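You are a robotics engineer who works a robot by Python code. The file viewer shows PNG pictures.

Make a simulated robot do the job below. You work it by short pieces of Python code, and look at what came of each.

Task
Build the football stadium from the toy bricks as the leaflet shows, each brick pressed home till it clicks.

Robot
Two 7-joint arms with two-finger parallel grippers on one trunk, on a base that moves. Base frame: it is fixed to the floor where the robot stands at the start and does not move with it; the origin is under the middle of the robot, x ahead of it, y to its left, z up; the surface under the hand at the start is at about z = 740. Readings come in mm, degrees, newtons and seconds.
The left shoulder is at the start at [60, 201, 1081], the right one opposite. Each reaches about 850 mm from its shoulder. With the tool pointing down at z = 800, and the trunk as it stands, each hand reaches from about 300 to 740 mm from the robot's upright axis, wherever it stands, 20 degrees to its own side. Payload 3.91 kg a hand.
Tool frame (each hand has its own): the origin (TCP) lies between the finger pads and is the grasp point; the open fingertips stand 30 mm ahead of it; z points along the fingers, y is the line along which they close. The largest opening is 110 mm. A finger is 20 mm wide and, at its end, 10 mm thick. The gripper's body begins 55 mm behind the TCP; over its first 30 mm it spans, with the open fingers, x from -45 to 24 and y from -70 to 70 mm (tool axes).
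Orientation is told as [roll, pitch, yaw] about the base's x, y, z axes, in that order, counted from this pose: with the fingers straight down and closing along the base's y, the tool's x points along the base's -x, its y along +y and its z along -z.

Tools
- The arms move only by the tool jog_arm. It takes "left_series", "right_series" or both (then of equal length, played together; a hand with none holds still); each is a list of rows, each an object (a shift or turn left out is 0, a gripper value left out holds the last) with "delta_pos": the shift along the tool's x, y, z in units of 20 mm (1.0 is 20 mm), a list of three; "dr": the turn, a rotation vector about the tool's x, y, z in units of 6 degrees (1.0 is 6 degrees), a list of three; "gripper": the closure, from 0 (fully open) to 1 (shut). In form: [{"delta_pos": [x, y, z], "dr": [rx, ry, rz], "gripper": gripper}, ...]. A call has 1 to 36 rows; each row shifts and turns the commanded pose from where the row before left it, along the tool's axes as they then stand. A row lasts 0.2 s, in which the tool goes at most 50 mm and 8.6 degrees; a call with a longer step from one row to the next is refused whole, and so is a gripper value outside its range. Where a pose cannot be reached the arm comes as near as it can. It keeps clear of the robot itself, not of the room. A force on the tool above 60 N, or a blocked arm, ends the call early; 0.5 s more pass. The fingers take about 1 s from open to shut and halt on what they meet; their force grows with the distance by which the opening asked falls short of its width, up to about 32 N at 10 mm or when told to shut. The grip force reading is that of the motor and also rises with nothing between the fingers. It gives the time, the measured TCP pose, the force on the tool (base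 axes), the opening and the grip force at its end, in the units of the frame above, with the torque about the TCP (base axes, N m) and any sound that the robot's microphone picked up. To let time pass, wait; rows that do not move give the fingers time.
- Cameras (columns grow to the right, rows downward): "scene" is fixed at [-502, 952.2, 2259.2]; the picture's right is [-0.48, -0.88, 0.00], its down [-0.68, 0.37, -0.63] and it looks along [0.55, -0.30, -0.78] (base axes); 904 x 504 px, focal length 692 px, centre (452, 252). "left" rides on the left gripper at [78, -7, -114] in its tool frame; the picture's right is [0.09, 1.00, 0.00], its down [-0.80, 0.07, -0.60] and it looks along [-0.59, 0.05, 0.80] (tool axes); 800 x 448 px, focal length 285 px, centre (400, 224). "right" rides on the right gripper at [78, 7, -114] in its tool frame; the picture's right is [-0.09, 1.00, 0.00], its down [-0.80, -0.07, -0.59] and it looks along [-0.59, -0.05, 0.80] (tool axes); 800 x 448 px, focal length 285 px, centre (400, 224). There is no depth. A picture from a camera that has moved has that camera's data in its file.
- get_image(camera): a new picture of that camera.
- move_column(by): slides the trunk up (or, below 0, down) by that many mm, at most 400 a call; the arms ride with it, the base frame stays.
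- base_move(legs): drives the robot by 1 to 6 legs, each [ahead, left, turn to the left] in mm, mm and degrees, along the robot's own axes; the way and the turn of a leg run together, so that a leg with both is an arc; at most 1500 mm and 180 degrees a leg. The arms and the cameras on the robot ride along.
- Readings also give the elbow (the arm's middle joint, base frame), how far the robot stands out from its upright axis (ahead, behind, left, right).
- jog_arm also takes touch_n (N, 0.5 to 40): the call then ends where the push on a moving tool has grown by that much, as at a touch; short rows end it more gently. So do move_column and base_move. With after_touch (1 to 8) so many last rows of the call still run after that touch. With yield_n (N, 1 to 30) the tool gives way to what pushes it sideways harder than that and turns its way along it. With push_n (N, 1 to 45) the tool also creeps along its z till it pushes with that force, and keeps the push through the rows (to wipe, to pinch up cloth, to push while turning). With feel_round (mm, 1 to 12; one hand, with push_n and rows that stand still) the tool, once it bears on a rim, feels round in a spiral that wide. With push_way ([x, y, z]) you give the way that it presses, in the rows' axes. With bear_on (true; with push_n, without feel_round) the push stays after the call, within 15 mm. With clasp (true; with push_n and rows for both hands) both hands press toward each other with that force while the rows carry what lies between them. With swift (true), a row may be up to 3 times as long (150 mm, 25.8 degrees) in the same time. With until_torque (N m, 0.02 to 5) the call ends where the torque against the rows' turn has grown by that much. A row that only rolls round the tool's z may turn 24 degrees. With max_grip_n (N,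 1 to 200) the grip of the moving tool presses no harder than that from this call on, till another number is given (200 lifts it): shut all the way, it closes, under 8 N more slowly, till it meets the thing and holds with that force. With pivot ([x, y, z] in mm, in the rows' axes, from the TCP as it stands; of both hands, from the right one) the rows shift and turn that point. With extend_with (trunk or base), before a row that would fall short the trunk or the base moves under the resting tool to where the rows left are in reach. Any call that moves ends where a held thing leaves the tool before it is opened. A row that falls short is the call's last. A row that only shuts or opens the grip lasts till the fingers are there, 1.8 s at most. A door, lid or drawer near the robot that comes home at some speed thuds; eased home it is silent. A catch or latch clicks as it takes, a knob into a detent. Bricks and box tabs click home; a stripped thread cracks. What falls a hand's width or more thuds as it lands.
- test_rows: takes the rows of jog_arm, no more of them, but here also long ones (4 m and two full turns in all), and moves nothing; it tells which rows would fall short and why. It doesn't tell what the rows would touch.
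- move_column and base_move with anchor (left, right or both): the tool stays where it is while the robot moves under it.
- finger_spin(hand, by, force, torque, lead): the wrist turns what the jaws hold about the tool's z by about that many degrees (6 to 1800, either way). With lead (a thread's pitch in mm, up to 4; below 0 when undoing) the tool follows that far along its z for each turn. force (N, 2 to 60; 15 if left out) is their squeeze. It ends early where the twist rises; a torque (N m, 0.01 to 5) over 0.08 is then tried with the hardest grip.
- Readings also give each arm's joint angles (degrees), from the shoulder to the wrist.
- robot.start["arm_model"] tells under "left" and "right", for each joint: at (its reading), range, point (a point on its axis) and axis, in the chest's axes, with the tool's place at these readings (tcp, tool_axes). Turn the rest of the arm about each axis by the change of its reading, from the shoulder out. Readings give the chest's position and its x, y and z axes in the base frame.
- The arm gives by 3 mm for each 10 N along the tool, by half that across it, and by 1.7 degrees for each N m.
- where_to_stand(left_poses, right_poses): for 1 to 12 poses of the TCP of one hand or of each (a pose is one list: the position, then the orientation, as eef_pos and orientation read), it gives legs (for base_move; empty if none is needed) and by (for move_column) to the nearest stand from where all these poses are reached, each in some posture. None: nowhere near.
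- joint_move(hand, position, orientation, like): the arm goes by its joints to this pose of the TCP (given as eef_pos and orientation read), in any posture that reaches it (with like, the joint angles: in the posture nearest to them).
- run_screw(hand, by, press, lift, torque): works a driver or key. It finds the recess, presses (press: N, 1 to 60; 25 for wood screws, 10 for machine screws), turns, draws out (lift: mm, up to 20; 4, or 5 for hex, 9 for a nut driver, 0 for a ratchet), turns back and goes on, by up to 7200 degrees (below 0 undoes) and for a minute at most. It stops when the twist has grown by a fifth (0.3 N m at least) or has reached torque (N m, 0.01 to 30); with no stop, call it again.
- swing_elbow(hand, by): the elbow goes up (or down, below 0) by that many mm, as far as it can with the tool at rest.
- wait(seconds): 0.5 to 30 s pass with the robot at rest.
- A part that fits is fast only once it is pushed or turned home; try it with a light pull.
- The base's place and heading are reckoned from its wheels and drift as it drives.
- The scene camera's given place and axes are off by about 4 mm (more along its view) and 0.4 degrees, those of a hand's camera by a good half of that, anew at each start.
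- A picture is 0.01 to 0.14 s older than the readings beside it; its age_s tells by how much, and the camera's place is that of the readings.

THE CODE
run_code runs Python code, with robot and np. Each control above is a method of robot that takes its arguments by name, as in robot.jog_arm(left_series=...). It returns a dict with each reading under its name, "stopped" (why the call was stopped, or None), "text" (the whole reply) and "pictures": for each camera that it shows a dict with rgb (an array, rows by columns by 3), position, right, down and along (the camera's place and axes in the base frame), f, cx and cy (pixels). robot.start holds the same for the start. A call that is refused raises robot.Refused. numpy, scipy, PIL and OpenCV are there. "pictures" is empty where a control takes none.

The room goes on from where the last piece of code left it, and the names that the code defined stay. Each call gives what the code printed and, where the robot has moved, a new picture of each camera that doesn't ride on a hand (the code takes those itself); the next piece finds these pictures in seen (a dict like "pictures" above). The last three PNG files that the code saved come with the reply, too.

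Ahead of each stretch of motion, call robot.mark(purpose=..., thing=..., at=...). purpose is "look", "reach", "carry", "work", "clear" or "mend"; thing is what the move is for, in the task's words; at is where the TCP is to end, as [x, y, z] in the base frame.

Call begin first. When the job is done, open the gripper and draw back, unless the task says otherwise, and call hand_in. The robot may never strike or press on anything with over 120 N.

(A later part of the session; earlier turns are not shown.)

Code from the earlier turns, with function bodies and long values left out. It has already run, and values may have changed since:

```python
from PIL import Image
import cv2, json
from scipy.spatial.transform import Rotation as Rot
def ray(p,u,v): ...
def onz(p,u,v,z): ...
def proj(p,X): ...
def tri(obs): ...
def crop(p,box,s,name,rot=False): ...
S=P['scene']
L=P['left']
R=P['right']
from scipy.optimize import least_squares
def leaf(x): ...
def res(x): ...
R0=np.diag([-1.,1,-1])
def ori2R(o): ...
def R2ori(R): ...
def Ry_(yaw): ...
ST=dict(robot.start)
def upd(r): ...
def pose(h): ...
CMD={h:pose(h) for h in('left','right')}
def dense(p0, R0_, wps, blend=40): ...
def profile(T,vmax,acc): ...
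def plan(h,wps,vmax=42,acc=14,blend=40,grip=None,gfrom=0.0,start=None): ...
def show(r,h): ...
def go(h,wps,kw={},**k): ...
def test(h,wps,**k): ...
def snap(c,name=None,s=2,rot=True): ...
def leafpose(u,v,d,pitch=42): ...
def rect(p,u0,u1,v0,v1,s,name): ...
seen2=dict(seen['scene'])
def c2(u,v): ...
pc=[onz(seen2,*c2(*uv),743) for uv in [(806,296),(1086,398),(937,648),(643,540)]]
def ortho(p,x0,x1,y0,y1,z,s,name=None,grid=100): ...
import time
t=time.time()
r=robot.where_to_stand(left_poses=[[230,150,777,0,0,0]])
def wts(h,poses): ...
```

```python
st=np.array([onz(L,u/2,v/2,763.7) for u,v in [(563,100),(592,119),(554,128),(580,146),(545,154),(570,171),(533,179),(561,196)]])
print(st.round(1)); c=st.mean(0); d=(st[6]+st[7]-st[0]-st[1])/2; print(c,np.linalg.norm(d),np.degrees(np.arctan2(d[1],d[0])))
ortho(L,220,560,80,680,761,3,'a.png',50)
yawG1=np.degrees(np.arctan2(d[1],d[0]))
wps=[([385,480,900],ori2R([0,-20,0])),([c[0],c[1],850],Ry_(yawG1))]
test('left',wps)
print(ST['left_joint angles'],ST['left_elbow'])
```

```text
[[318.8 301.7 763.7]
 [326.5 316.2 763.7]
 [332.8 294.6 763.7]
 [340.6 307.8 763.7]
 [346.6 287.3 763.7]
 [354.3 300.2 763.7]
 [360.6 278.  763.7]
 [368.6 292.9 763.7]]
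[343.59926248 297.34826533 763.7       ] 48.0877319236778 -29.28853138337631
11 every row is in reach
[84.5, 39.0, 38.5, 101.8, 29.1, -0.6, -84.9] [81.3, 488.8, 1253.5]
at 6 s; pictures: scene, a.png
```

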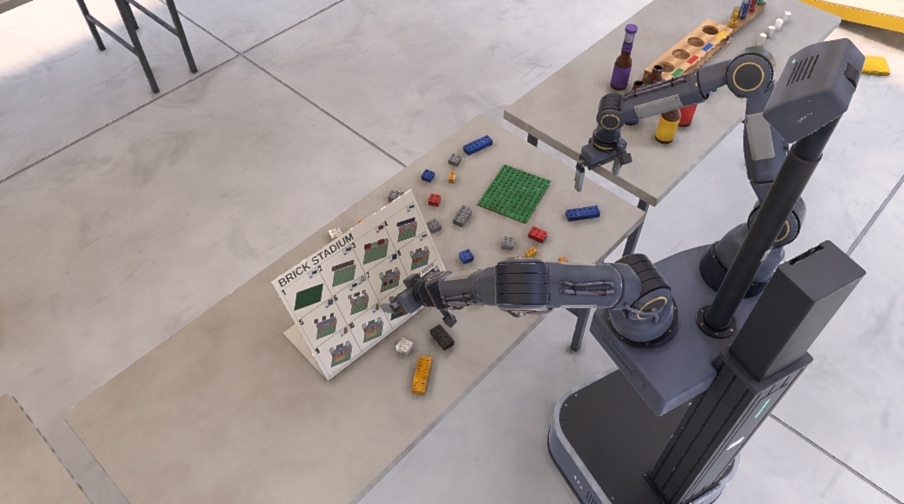

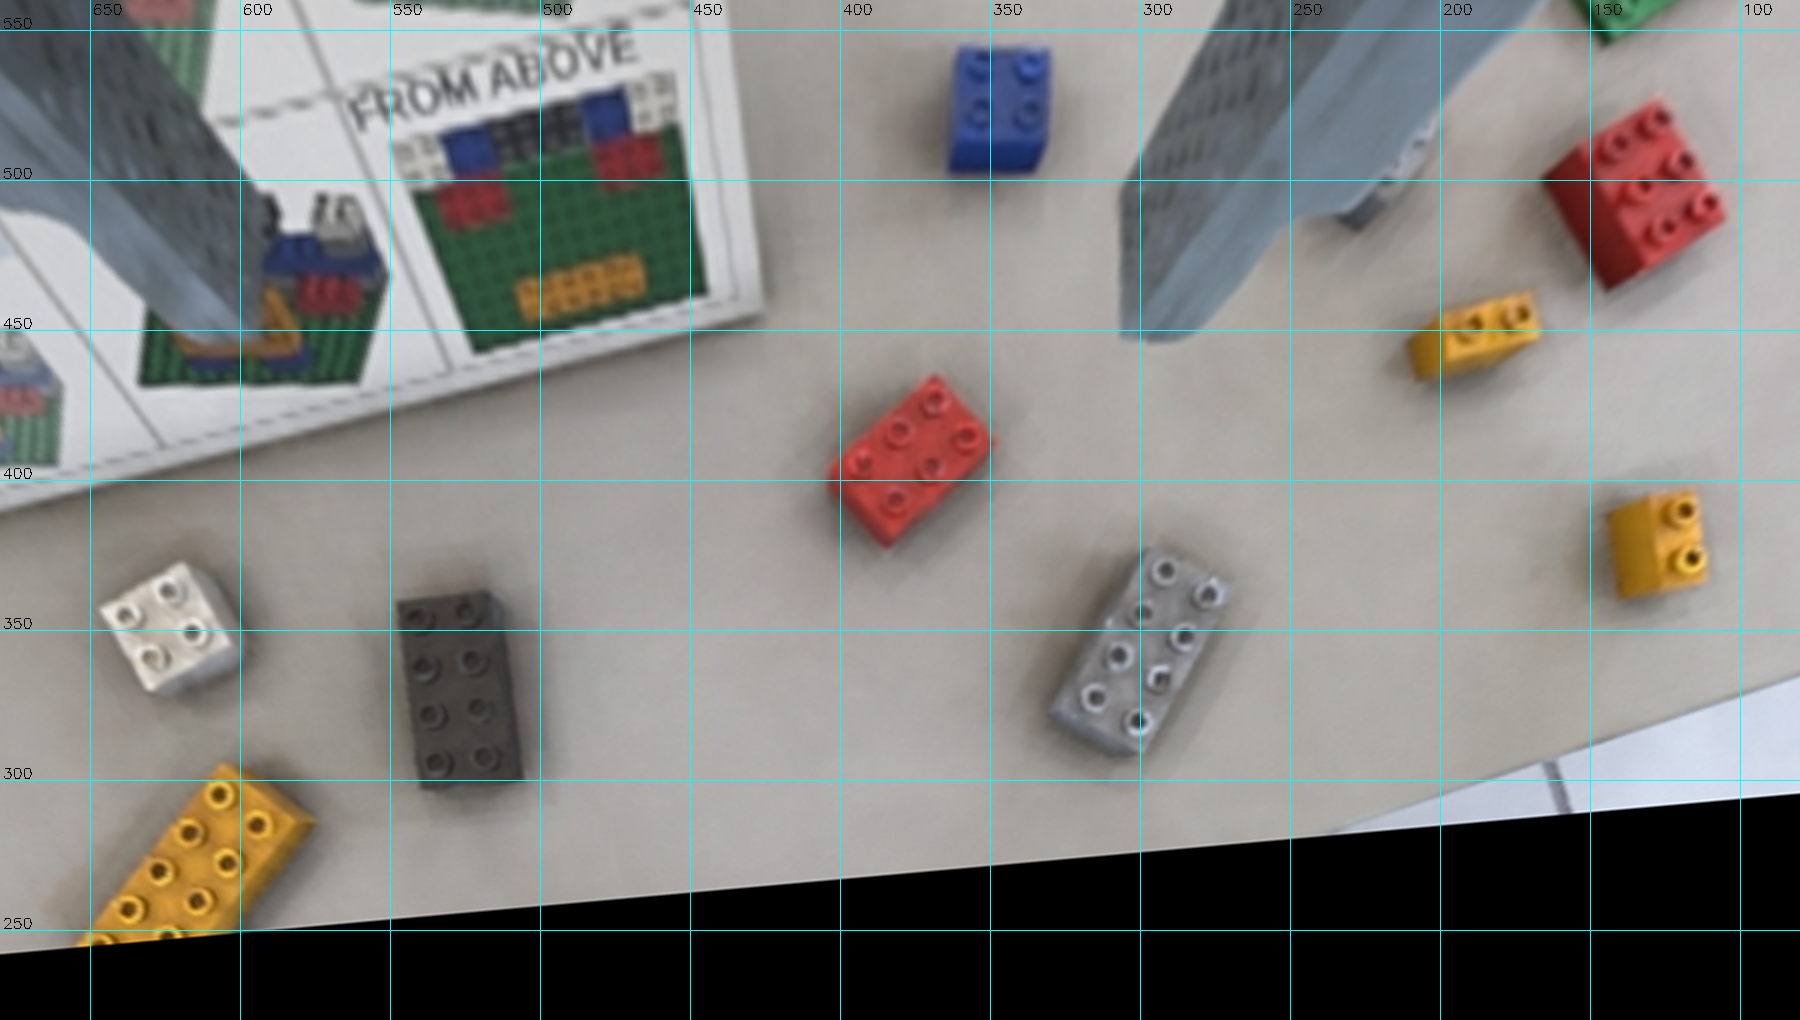

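```python
wps=[([385,480,895],ori2R([0,-20,0])),([c[0],c[1],828],Ry_(yawG1))]
robot.mark(purpose='reach',thing='grey 2x4 brick',at=[float(c[0]),float(c[1]),777.])
r=go('left',wps,grip=56,blend=80)
B=snap('left','a.png'); print(B['position'],B['right'],B['down'],B['along']); print(ST['left_joint angles'],ST['left_elbow'],ST['chest position'])
crop(B,(310,50,500,240),6,'b.png',True)
```

```text
left t 8.5 pos [341.0, 295.4, 825.3] ori [0.2, 0.1, -29.5] F [-0.3, 0.7, -0.2] M [-0.03, -0.01, 0.0] w 55.9 g 0.0 stop: None
    ["left joints allow a turn about the tool's z of: [180.0, -280.0]"]
[270.1 326.7 938.5] [0.412  0.9111 0.0063] [ 0.7302 -0.3343  0.5959] [ 0.545  -0.2409 -0.8031]
[-4.8, 38.6, -30.1, 125.6, -3.8, 13.0, -44.2] [271.2, 278.2, 1335.2] [2.4, 0.5, 1081.7]
at 8 s; pictures: scene, a.png, b.png
```

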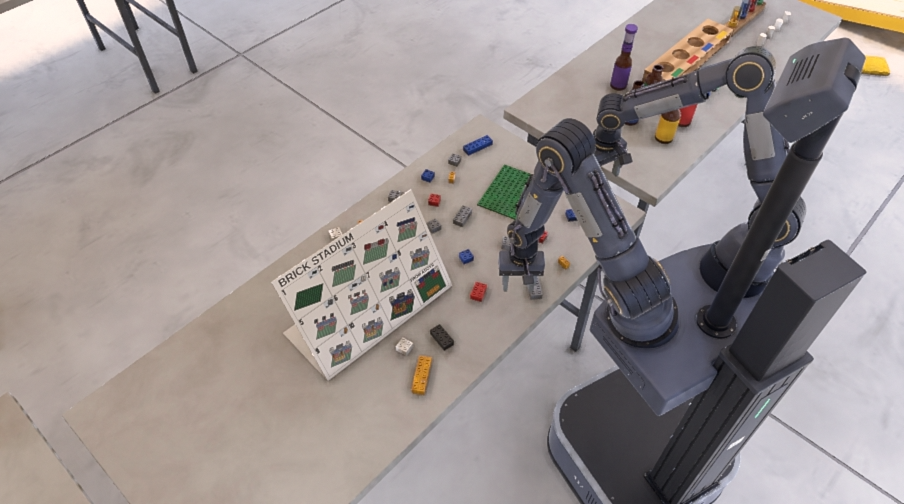

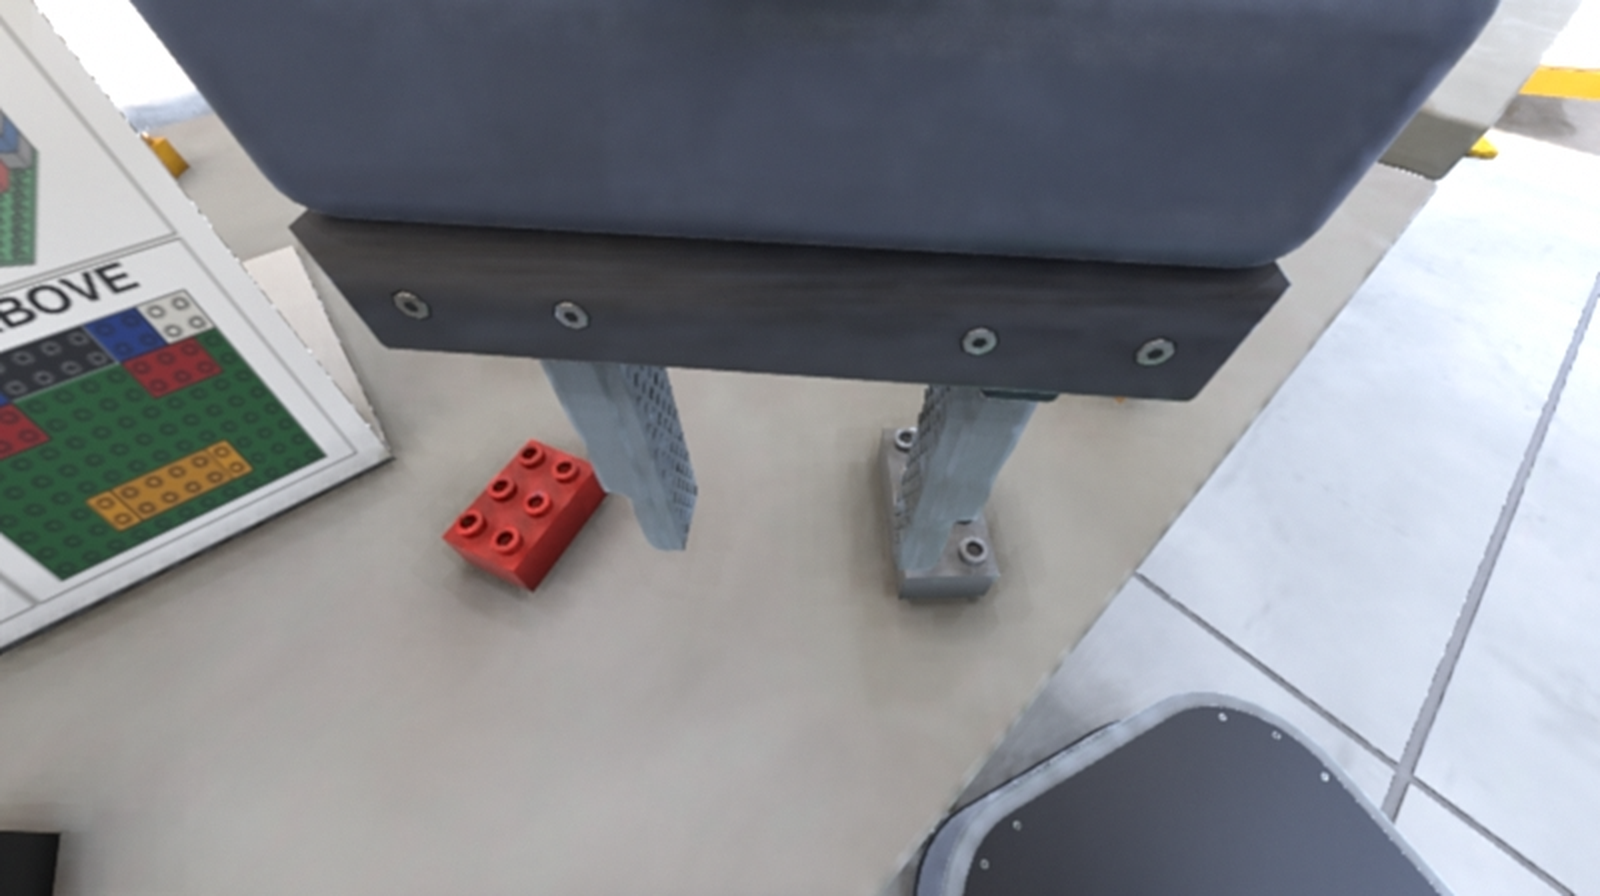

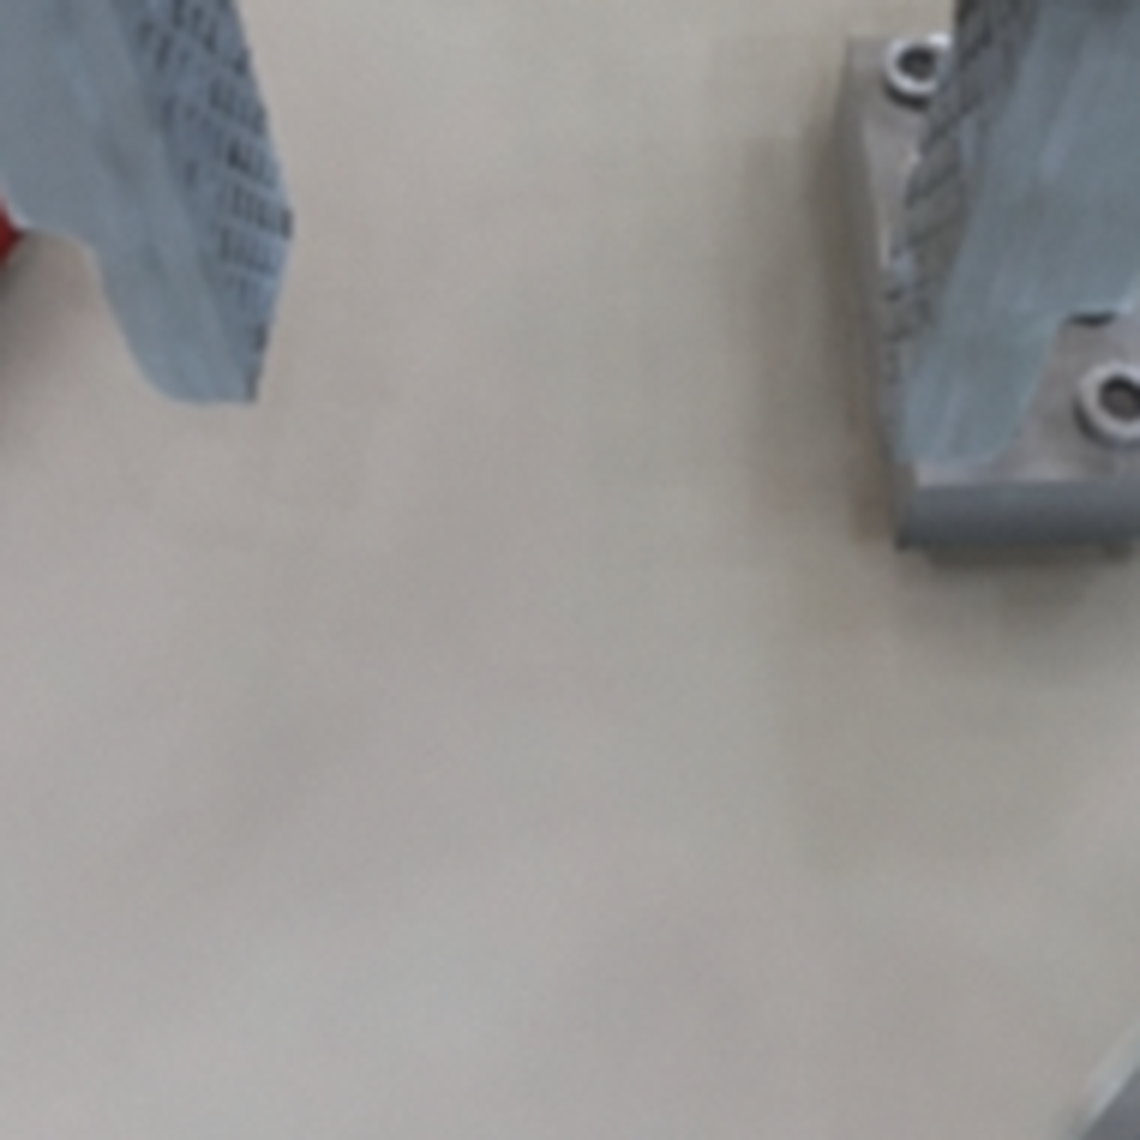

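```python
print(r['text'])
S3=snap('scene')
a=Image.fromarray(np.hstack([S['rgb'][220:340,450:590],S3['rgb'][220:340,450:590]])); a.resize((a.width*6,a.height*6),Image.LANCZOS).save('a.png')
B2=snap('left'); print(B['age_s'],B2['age_s'],B2['position'])
ortho(B2,220,560,80,680,761,3,'b.png',50);
```

```text
time: 8.5
left_eef_pos: [341.0, 295.4, 825.3]
left_orientation: [0.2, 0.1, -29.5]
left_contact_force: [-0.3, 0.7, -0.2]
left_moment: [-0.03, -0.01, 0.0]
left_width: 55.9
left_grip_force: 0.0
left_joint angles: [-4.8, 38.6, -30.1, 125.6, -3.8, 13.0, -44.2]
left_elbow: [271.2, 278.2, 1335.2]
right_eef_pos: [446.3, -1.2, 981.4]
right_orientation: [-0.1, 0.1, 0.0]
right_contact_force: [0.2, -0.2, -0.3]
right_moment: [0.03, -0.01, 0.01]
right_width: 110.1
right_grip_force: 0.1
right_joint angles: [-26.6, 41.6, 5.2, 93.6, -24.5, 58.2, 46.3]
right_elbow: [261.6, -194.3, 1353.2]
left joints allow a turn about the tool's z of: [180.0, -280.0]
trunk travel left (down, up): [-525.0, 65.0]
robot x, y, heading: [-1.0, 0.3, -0.2]
stands out: [501.0, 287.0, 356.0, 294.0]
chest position: [2.4, 0.5, 1081.7]
chest axes: [[1.0, 0.0, -0.002], [0.0, 1.0, -0.0005], [0.002, 0.0005, 1.0]]
0.035 0.035 [270.1 326.7 938.5]
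at 8 s; pictures: a.png, b.png
```

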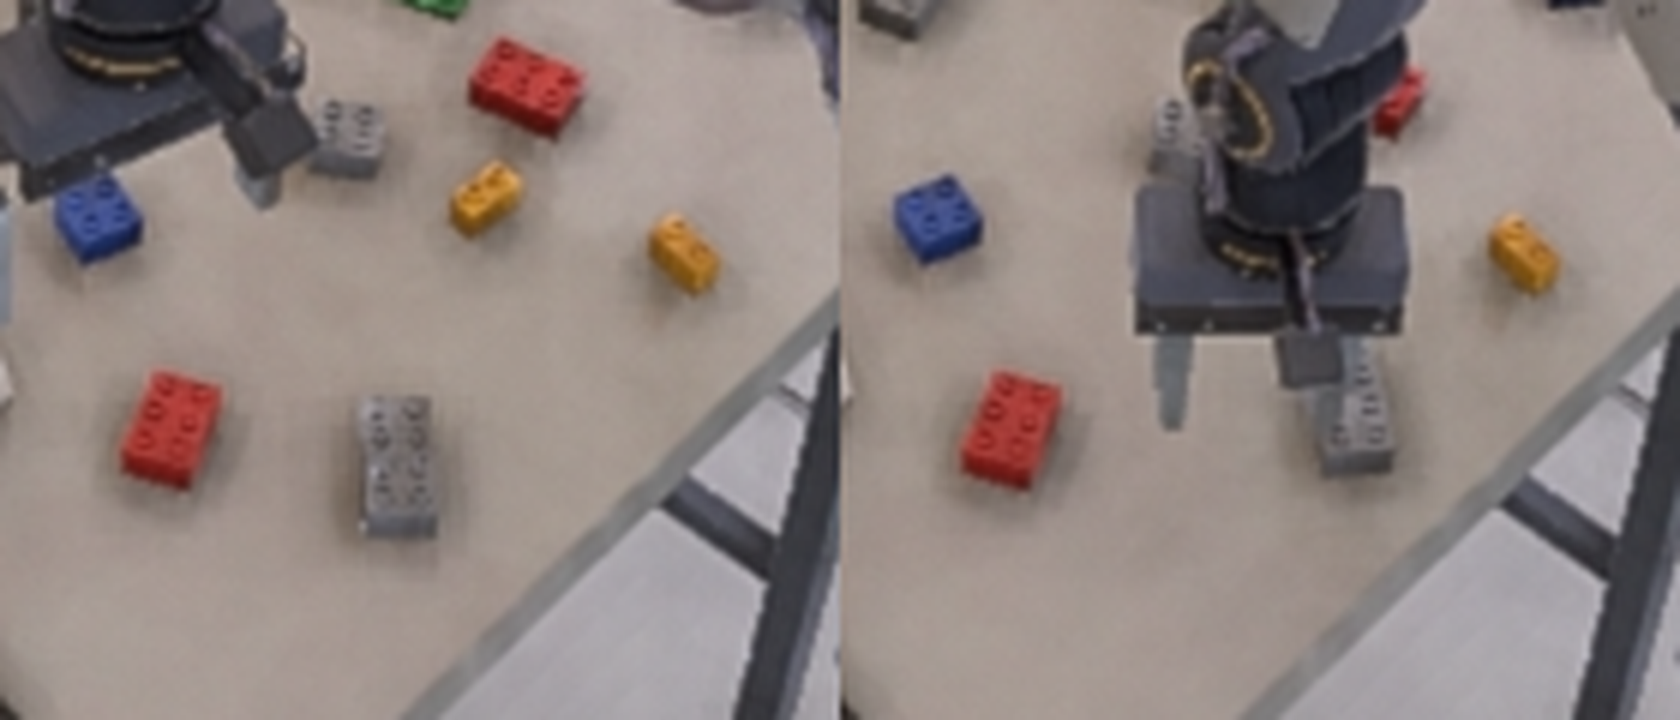

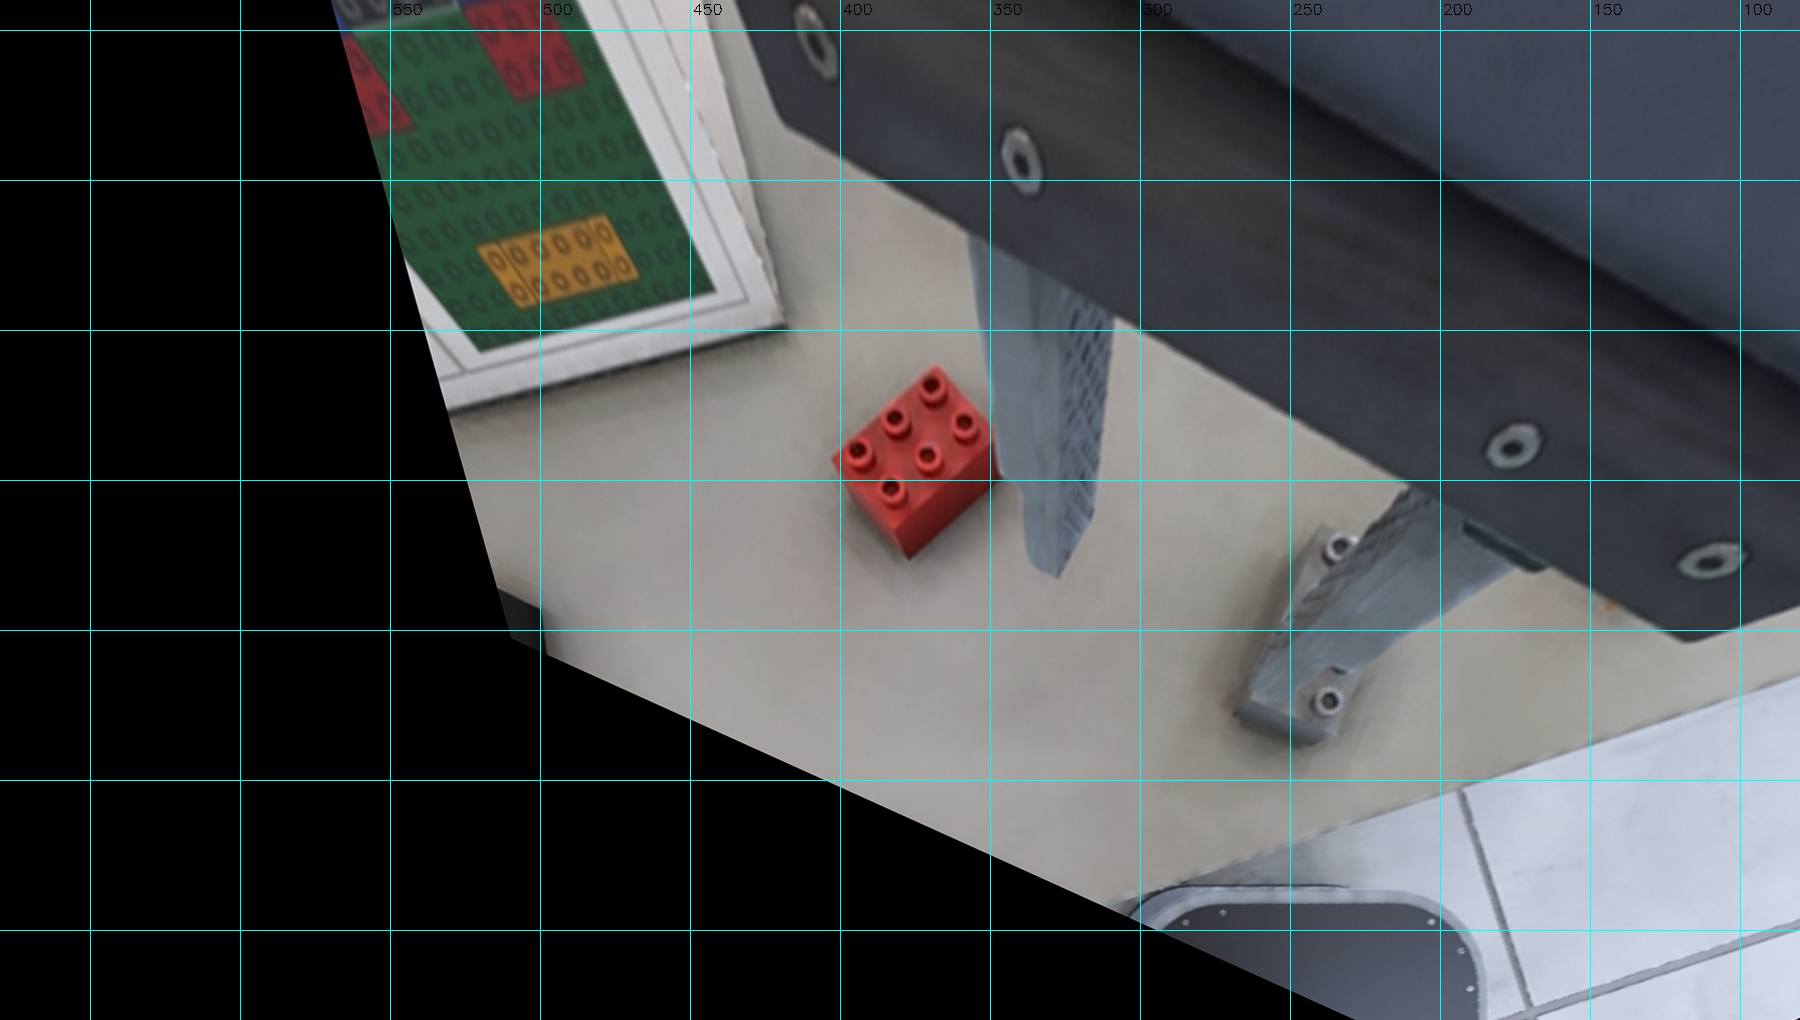

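```python
a=onz(B2,313.5,174,763.7);b=onz(B2,347,229.5,763.7); c=(a+b)/2; d=b-a
yawG1=np.degrees(np.arctan2(d[1],d[0])-np.arctan2(16,48)); print(c,np.linalg.norm(d),yawG1)
robot.mark(purpose='mend',thing='grey 2x4 brick',at=[float(c[0]),float(c[1]),818.])
CMD['left']=pose('left')
r=go('left',[([c[0],c[1],818],Ry_(yawG1))])
B=snap('left','a.png');crop(B,(310,70,500,260),6,'b.png',True)
```

```text
[351.29929128 236.6291586  763.7       ] 50.4774038485008 -22.681577157304588
left t 10.3 pos [354.0, 237.8, 819.3] ori [-0.1, 0.2, -22.7] F [0.2, -0.6, 0.3] M [0.02, -0.02, -0.03] w 55.9 g 0.1 stop: None
    ["left joints allow a turn about the tool's z of: [200.0, -270.0]"]
at 10 s; pictures: scene, a.png, b.png
```

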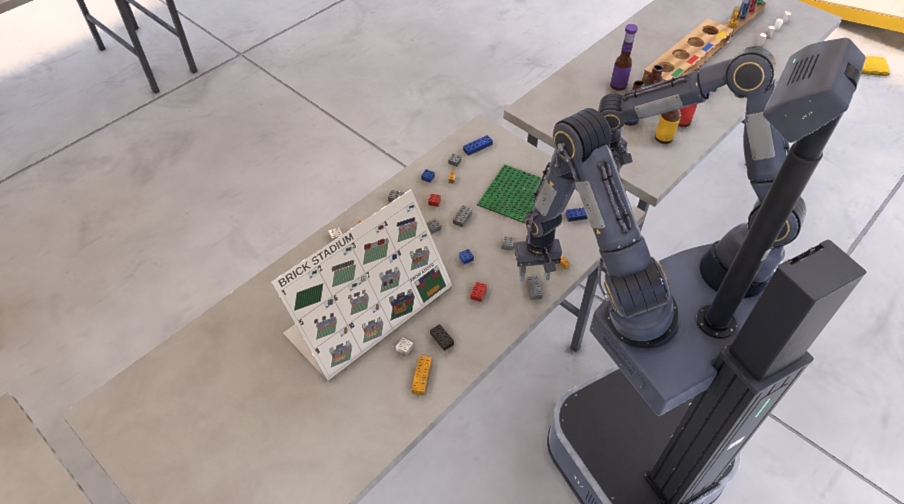

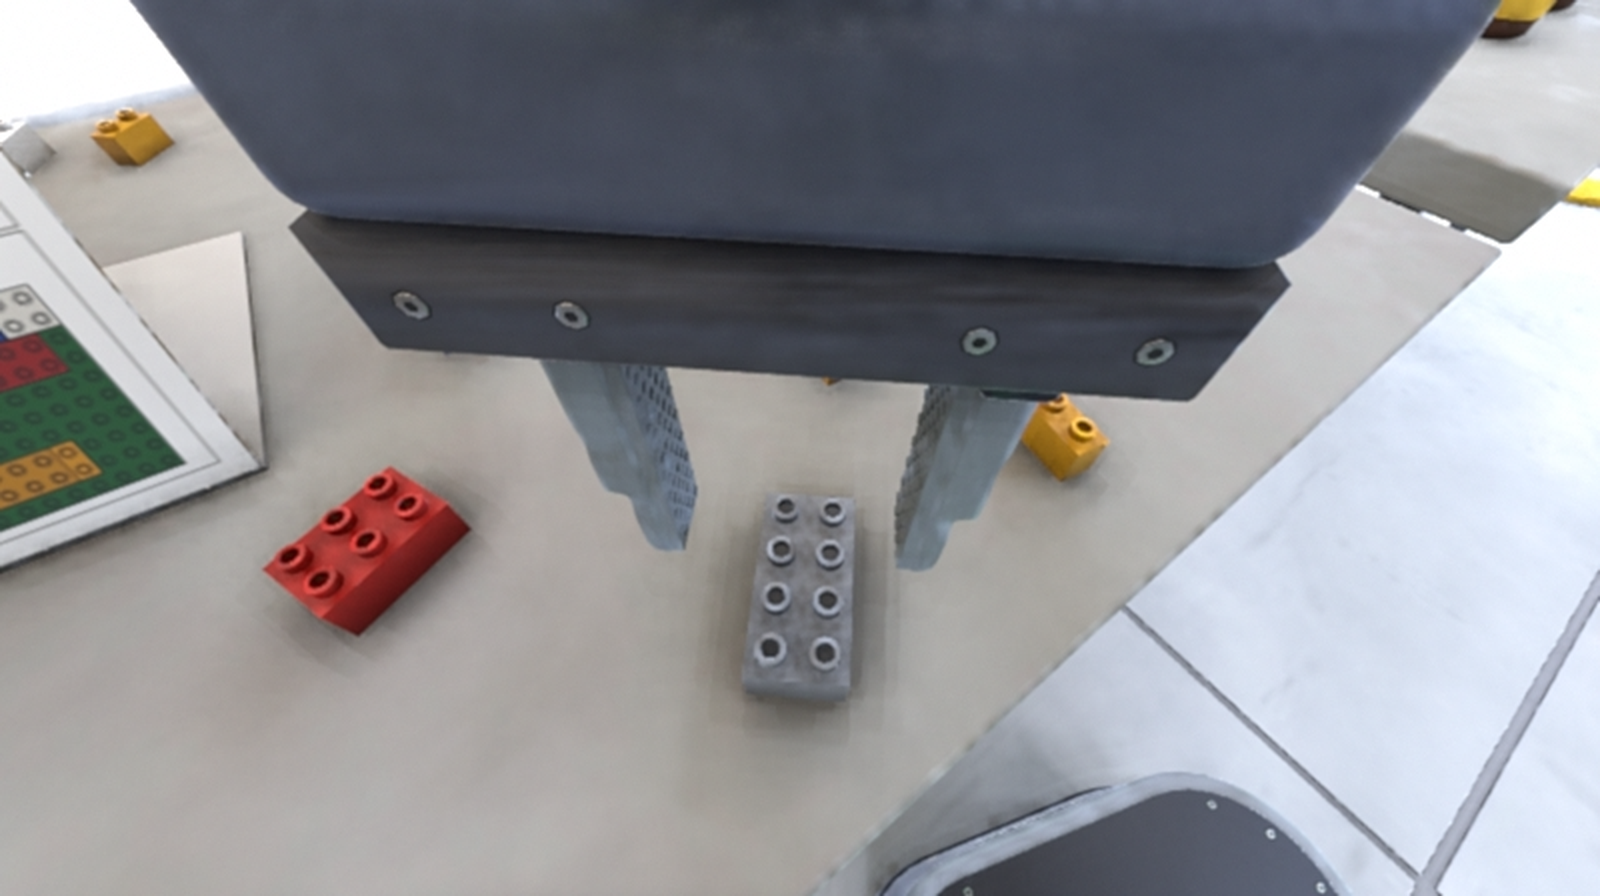

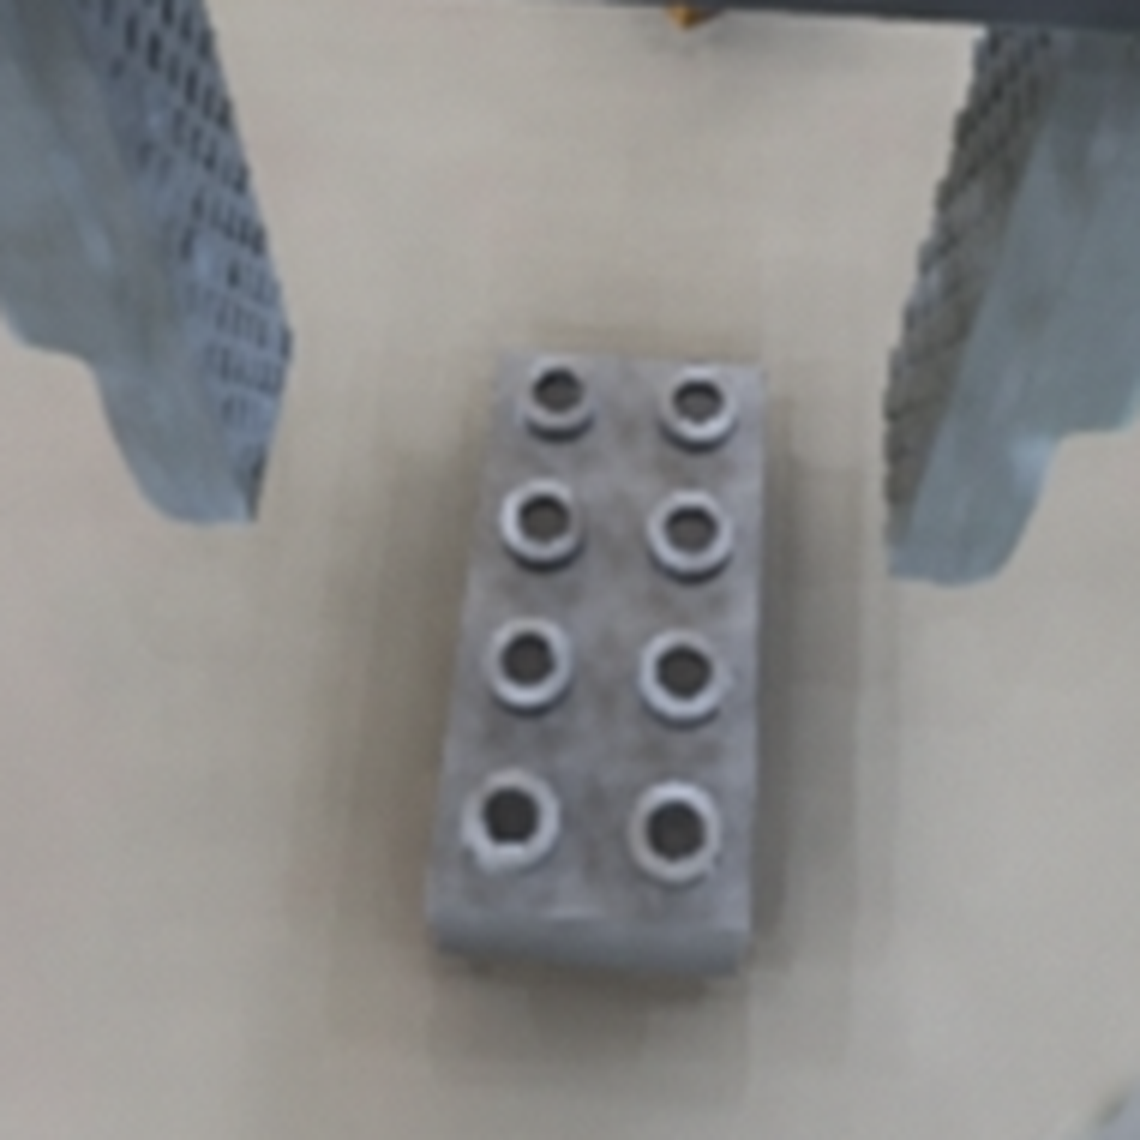

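```python
from scipy import ndimage as ndi
CAL={'left':np.zeros(6),'right':np.zeros(6),'scene':np.zeros(6)}
def camR(p):
    M=np.array([p['right'],p['down'],p['along']]).T; U,_,Vt=np.linalg.svd(M); return U@Vt
def cor(p,cal=None):
    cal=CAL[p['cam']] if cal is None else cal
    raw=p.get('raw',p); M=camR(raw); q=dict(p); q['raw']=raw
    q['position']=raw['position']+M@cal[:3]; M=M@Rot.from_rotvec(cal[3:],degrees=True).as_matrix()
    q['right'],q['down'],q['along']=M.T; return q
def lum(p):
    raw=p.get('raw',p)
    if 'lum' not in raw:
        g=raw['rgb'].astype(float); g=g.max(2)*0.5+g.mean(2)*0.5
        raw['lum']=ndi.gaussian_filter(np.log(g+12),0.5)
    return raw['lum']
def samp(p,X):
    uv=proj(p,X)-0.5
    return ndi.map_coordinates(lum(p),[uv[...,1],uv[...,0]],order=1,mode='nearest')
ANG=np.arange(20)*2*np.pi/20; CIR=np.stack([np.cos(ANG),np.sin(ANG),0*ANG],-1)
def sscore(p,C,ri=1.9,ro=3.7):
    a=samp(p,C[...,None,:]+ri*CIR); b=samp(p,C[...,None,:]+ro*CIR)
    return np.tanh((b-a)/0.5).mean(-1)-0.5*np.tanh(a.std(-1)/0.5)
def grid(n,m): return np.array([[(i-(n-1)/2)*16,(j-(m-1)/2)*16] for i in range(n) for j in range(m)])
def place(G,x,y,a,z):
    a=np.radians(a); c,s=np.cos(a),np.sin(a)
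    return np.stack([x+c*G[:,0]-s*G[:,1],y+s*G[:,0]+c*G[:,1],np.full(len(G),float(z))],-1)
def refine(p,C,rad=2.0):
    o=np.arange(-rad,rad+1e-6,0.25); O=np.stack(np.meshgrid(o,o,indexing='ij'),-1); O=np.concatenate([O,0*O[...,:1]],-1)
    out=[];sc=[]
    for c in C:
        s=sscore(p,c+O); m=s.max(); w=np.clip(s-(m-0.12*abs(m)-1e-6),0,None)
        out.append(c+(O*w[...,None]).sum((0,1))/w.sum()); sc.append(m)
    return np.array(out),np.array(sc)
def coarse(p,G,x,y,a,z,rad=10,arad=10,step=1.0):
    ext=np.abs(G).max()*1.5+rad+6; o=np.arange(-ext,ext,0.7)
    X,Y=np.meshgrid(x+o,y+o,indexing='ij'); Sm=sscore(p,np.stack([X,Y,0*X+z],-1))
    best=(-9,); d=np.arange(-rad,rad+.01,step); DX,DY=np.meshgrid(d,d,indexing='ij')
    for aa in np.arange(a-arad,a+arad+.01,min(2,60/np.abs(G).max())):
        Q=place(G,0,0,aa,z)
        s=ndi.map_coordinates(Sm,[(DX[...,None]+Q[:,0]+ext)/0.7,(DY[...,None]+Q[:,1]+ext)/0.7],order=1).clip(0,None).mean(-1)
        k=np.unravel_index(s.argmax(),s.shape)
        if s[k]>best[0]: best=(s[k],x+DX[k],y+DY[k],aa)
    return best
def fitgrid(p,G,x,y,a,z,rad=10,arad=10,name=None,thr=0.5,quiet=False):
    if rad>0: s,x,y,a=coarse(p,G,x,y,a,z,rad,arad)
    C,sc=refine(p,place(G,x,y,a,z)); ok=sc>thr*np.percentile(sc,85); uv=proj(p,C)
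    f=lambda q,zz:(proj(p,place(G[ok],q[0],q[1],q[2],zz))-uv[ok]).ravel()
    o=least_squares(lambda q:f(q,z),[x,y,a],loss='soft_l1',f_scale=0.3)
    e=np.linalg.norm(proj(p,place(G,*o.x,z))-uv,axis=1); ok&=e<max(1.2,3*np.median(e[ok]))
    o=least_squares(lambda q:f(q,z),o.x,loss='soft_l1',f_scale=0.3)
    o2=least_squares(lambda q:f(q,q[3]),[*o.x,z],loss='soft_l1',f_scale=0.3)
    res=dict(p=p,xya=o.x,z=z,free=o2.x,G=G[ok],uv=uv[ok],rms=np.sqrt(np.mean(o.fun**2)),n=int(ok.sum()),sc=float(np.median(sc[ok])))
    if not quiet: print('fit',o.x.round(2),'z',round(z,1),'n',res['n'],'/',len(G),'rms',round(res['rms'],2),'sc',round(res['sc'],2),'| free',o2.x.round(2),round(np.sqrt(np.mean(o2.fun**2)),2))
    if name: overlay(p,[place(G,*o.x,z)],name,uv[ok])
    return res
def overlay(p,sets,name,dots=None,s=5,pad=30,lines=[]):
    A=proj(p,np.vstack(sets)); lo=np.clip(A.min(0)-pad,0,[790,440]).astype(int); hi=np.clip(A.max(0)+pad,10,[800,448]).astype(int)
    s=min(s,1100/(hi[0]-lo[0]))
    im=cv2.resize(p['rgb'][lo[1]:hi[1],lo[0]:hi[0]],None,fx=s,fy=s,interpolation=cv2.INTER_CUBIC)
    for k,C in enumerate(sets):
        for c in C: cv2.polylines(im,[(((proj(p,c+2.8*CIR)-lo)*s-0.5)*16).astype(np.int32)],True,[(255,255,0),(255,0,255),(0,255,255)][k%3],1,cv2.LINE_AA,4)
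    for Ln in lines: cv2.polylines(im,[(((proj(p,Ln)-lo)*s-0.5)*16).astype(np.int32)],True,(0,255,255),1,cv2.LINE_AA,4)
    if dots is not None:
        for d in dots: cv2.circle(im,tuple(int(t) for t in (d-lo)*s),2,(255,0,0),-1)
    Image.fromarray(im[::-1,::-1]).save(name)
f1=fitgrid(B,grid(4,2),c[0],c[1],yawG1,763.7,name='a.png')
fr=[fitgrid(q,grid(3,2),408,376,-48,763.7) for q in (L,B2,B)]
# finger tips in the tool frame
tp,tR=B['tool']
def totool(p,u,v,zt):
    tp,tR=p['tool']; o=tR.T@(p['position']-tp); d=tR.T@ray(p,u,v); return o+d*(zt-o[2])/d[2]
for uv in [(256,521),(292,345),(888,577),(886,400)]: print(totool(B,500-uv[0]/6,260-uv[1]/6,30).round(1))
```

```text
fit [349.91 234.84 -22.32] z 763.7 n 8 / 8 rms 0.21 sc 0.84 | free [349.24 235.06 -22.31 765.34] 0.07
fit [409.6  375.25 -47.72] z 763.7 n 6 / 6 rms 0.27 sc 0.24 | free [410.96 374.7  -47.7  759.99] 0.26
fit [412.62 375.74 -48.37] z 763.7 n 6 / 6 rms 0.16 sc 0.8 | free [411.25 375.24 -48.33 765.41] 0.07
fit [411.   374.38 -48.48] z 763.7 n 6 / 6 rms 0.18 sc 0.84 | free [409.83 373.34 -48.43 765.21] 0.08
[ 9.8 28.2 30. ]
[-9.4 28.6 30. ]
[ 10.3 -29.8  30. ]
[ -8.2 -29.9  30. ]
at 10 s; pictures: a.png
```

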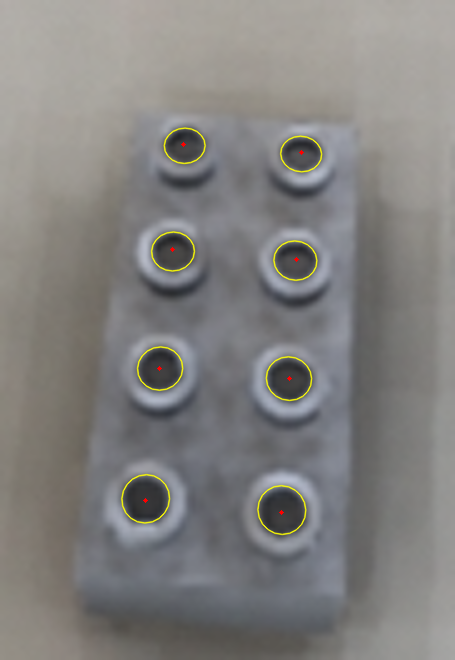

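```python
def rel(h,wps,**k):
    # plan from the measured pose
    CMD[h]=pose(h); return go(h,wps,**k)
def grip(h,w,n=1,**kw):
    r=upd(robot.jog_arm(**{h+'_series':[{'gripper':float(np.clip(1-w/110,0,1))}]*n},**kw)); show(r,h); return r
x,y,a,_=f1['free']
robot.mark(purpose='reach',thing='grey 2x4 brick',at=[float(x),float(y),778.])
r=rel('left',[([x,y,800],Ry_(a)),([x,y,778],Ry_(a))],vmax=16,acc=8,grip=46)
B3=snap('left'); f2=fitgrid(B3,grid(4,2),x,y,a,765.3,name='a.png')
```

```text
left t 11.6 pos [349.1, 235.0, 778.3] ori [-0.1, -0.3, -22.2] F [-0.5, 0.7, -0.2] M [0.01, 0.01, 0.01] w 45.6 g 0.1 stop: None
    ["left joints allow a turn about the tool's z of: [210.0, -270.0]"]
fit [349.54 235.38 -22.34] z 765.3 n 8 / 8 rms 0.17 sc 0.86 | free [349.4  235.42 -22.34 765.54] 0.17
at 12 s; pictures: scene, a.png
```

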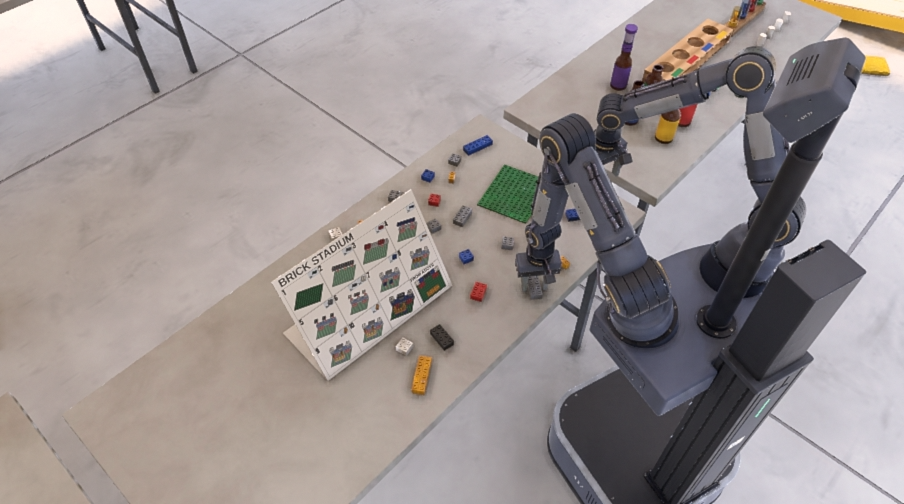

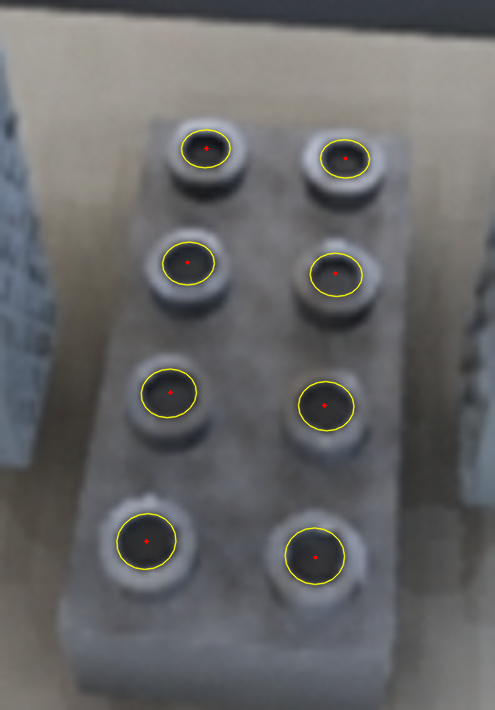

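```python
r=grip('left',0)
B4=snap('left')
def inhand(p,G,zt=13,x=0,y=0,a=0,name=None,rad=6,arad=4,**k):
    # camera expressed in a tool-fixed frame that equals the base frame at orientation [0,0,0] (z up, TCP at origin)
    tp,tR=p['tool']; T=R0@tR.T; q=dict(p); q['raw']=p.get('raw',p)
    q['position']=T@(p['position']-tp)
    for key in('right','down','along'): q[key]=T@p[key]
    return fitgrid(q,G,x,y,a,-zt,rad=rad,arad=arad,name=name,**k)
h0=inhand(B4,grid(4,2),12.8)
TH=np.radians(18.8); TM=np.array([[np.cos(TH),np.sin(TH)],[-np.sin(TH),np.cos(TH)]])
print('yellow bottle top/base',tri([(R,38,336),(S,672,107)]), onz(S,665,138,790),TM@onz(S,665,138,790)[:2])
for n,uv in dict(purple=(620,86),blue=(632,121),red=(686,122)).items(): print(n,TM@onz(S,*uv,790)[:2])
print('neighbour corner',tri([(R,196,109),(S,655,199)]))
```

```text
left t 12.8 pos [349.1, 235.2, 778.8] ori [-0.2, -0.3, -22.2] F [-0.4, 0.1, -0.1] M [0.02, 0.01, 0.0] w 30.2 g 32.2 stop: None
    ["left joints allow a turn about the tool's z of: [210.0, -270.0]"]
fit [-0.14  1.76 -0.12] z -12.8 n 8 / 8 rms 0.21 sc 0.82 | free [ -0.37   1.73  -0.14 -12.39] 0.2
yellow bottle top/base (array([ 631.19616935, -430.98221093,  911.89761488]), [array([3. , 3.5]), array([1.2, 1.1])]) [ 631.73257627 -436.73235997  790.        ] [ 457.2853183  -617.01810333]
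purple [ 710.32261215 -742.53300836]
blue [ 579.62179668 -616.0905667 ]
red [ 448.21515387 -729.74628611]
neighbour corner (array([ 422.45061592, -207.86910487,  811.6324096 ]), [array([-13. ,   0.2]), array([-3.2,  2. ])])
at 13 s; pictures: scene
```

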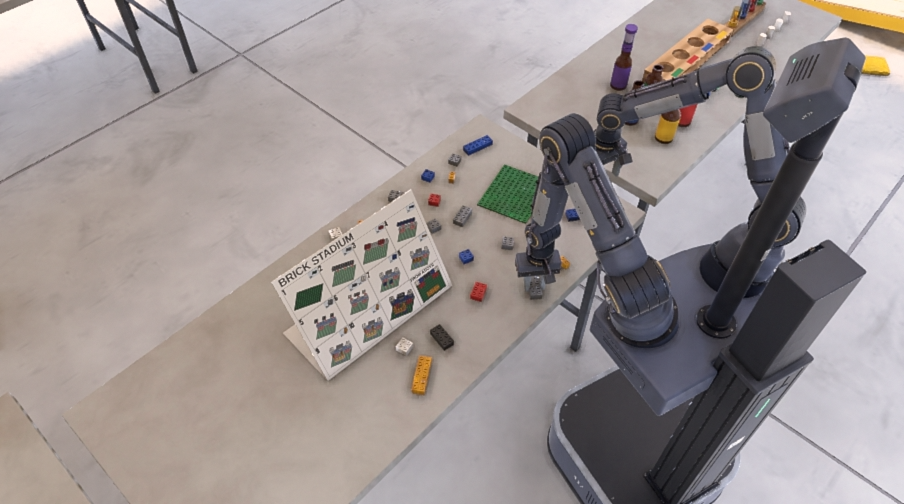

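```python
def plan_n(h,wps,n,blend=40,grip=None,start=None):
    p,Rm=start if start is not None else pose(h)
    f,s=dense(p,Rm,wps,blend); rows=[]
    v=np.minimum(3.,np.minimum(np.arange(1,n+1),np.arange(n,0,-1))-0.4)
    for t in np.cumsum(v)*s[-1]/v.sum():
        q,Q=f(t)
        row={'delta_pos':[float(x) for x in Rm.T@(q-p)/20],'dr':[float(x) for x in Rot.from_matrix(Rm.T@Q).as_rotvec(degrees=True)/6]}
        if grip is not None: row['gripper']=float(np.clip(1-grip/110,0,1))
        rows.append(row); p,Rm=q,Q
    return rows
def both(wl,wr,gl=None,gr=None,blend=60,dry=False,vmax=40):
    n=max(len(plan('left',wl,start=pose('left'),vmax=vmax)[0]),len(plan('right',wr,start=pose('right'),vmax=vmax)[0]))
    a=plan_n('left',wl,n,blend,gl); b=plan_n('right',wr,n,blend,gr)
    if dry: print(n,robot.test_rows(left_series=a,right_series=b)['text']); return
    r=upd(robot.jog_arm(left_series=a,right_series=b)); show(r,'left'); show(r,'right'); return r
wl=[([349,235,850],Ry_(-25)),([424,-125,880],Ry_(-75))]
wr=[([400,-230,990],Ry_(-10)),([270,-430,980],Ry_(-20))]
both(wl,wr,dry=True)
def twist(tx,ty,th):
    # leg that ends at base-frame (tx,ty,th)
    x,y,h=ST['robot x, y, heading']; a=np.radians(h); d=np.array([[np.cos(a),np.sin(a)],[-np.sin(a),np.cos(a)]])@np.array([tx-x,ty-y]); t=np.radians(th-h)
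    if abs(t)>1e-4: d=np.linalg.solve(np.array([[np.sin(t)/t,-(1-np.cos(t))/t],[(1-np.cos(t))/t,np.sin(t)/t]]),d)
    return [float(d[0]),float(d[1]),float(th-h)]
t=TM.T@np.array([295,80]); print(t,twist(*t,18.8))
```

```text
15 every row is in reach
[253.48027612 170.8003209 ] [279.9698653344682, 127.71862827325339, 19.0]
at 13 s; pictures: scene
```

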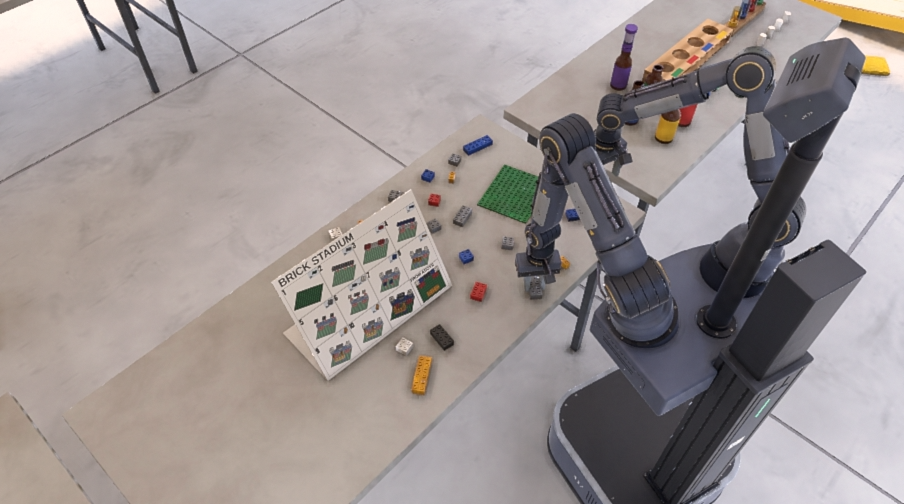

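```python
robot.mark(purpose='carry',thing='grey 2x4 brick',at=[700.,170.,782.])
r=both(wl,wr)
t=TM.T@np.array([140,85]); legs=[twist(*t,18.8),[155.,0,0]]; print(legs)
r=upd(robot.base_move(legs=legs)); show(r,'left'); show(r,'right'); print(ST['robot x, y, heading'],ST['left_elbow'],ST['left_joint angles'])
B5=snap('left','a.png')
```

```text
left t 17.0 pos [423.5, -124.0, 878.4] ori [0.3, 0.2, -74.7] F [0.4, 0.0, 0.5] M [-0.02, 0.0, 0.02] w 30.2 g 32.2 stop: None
    ["left joints allow a turn about the tool's z of: [170.0, -240.0]", "right joints allow a turn about the tool's z of: [180.0, -160.0]"]
right t 17.0 pos [270.2, -431.1, 980.6] ori [0.4, 0.0, -19.9] F [-0.8, 0.2, -1.0] M [0.01, -0.01, -0.05] w 110.1 g 0.0 stop: None
    ["left joints allow a turn about the tool's z of: [170.0, -240.0]", "right joints allow a turn about the tool's z of: [180.0, -160.0]"]
[[125.56384971149028, 106.97275130306528, 19.0], [155.0, 0, 0]]
left t 19.8 pos [697.0, 201.5, 878.6] ori [0.0, 0.3, -55.9] F [-0.5, 0.5, -0.5] M [0.02, 0.02, 0.01] w 30.2 g 32.5 stop: None
right t 19.8 pos [652.6, -138.0, 981.0] ori [0.3, 0.1, -0.7] F [-0.2, -0.7, -0.1] M [0.04, -0.01, 0.05] w 110.1 g 0.0 stop: None
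[252.2, 180.6, 19.2] [485.1, 285.7, 1298.4] [-51.1, 65.0, -17.0, 82.8, 0.5, 47.1, -33.6]
at 20 s; pictures: scene, a.png
```

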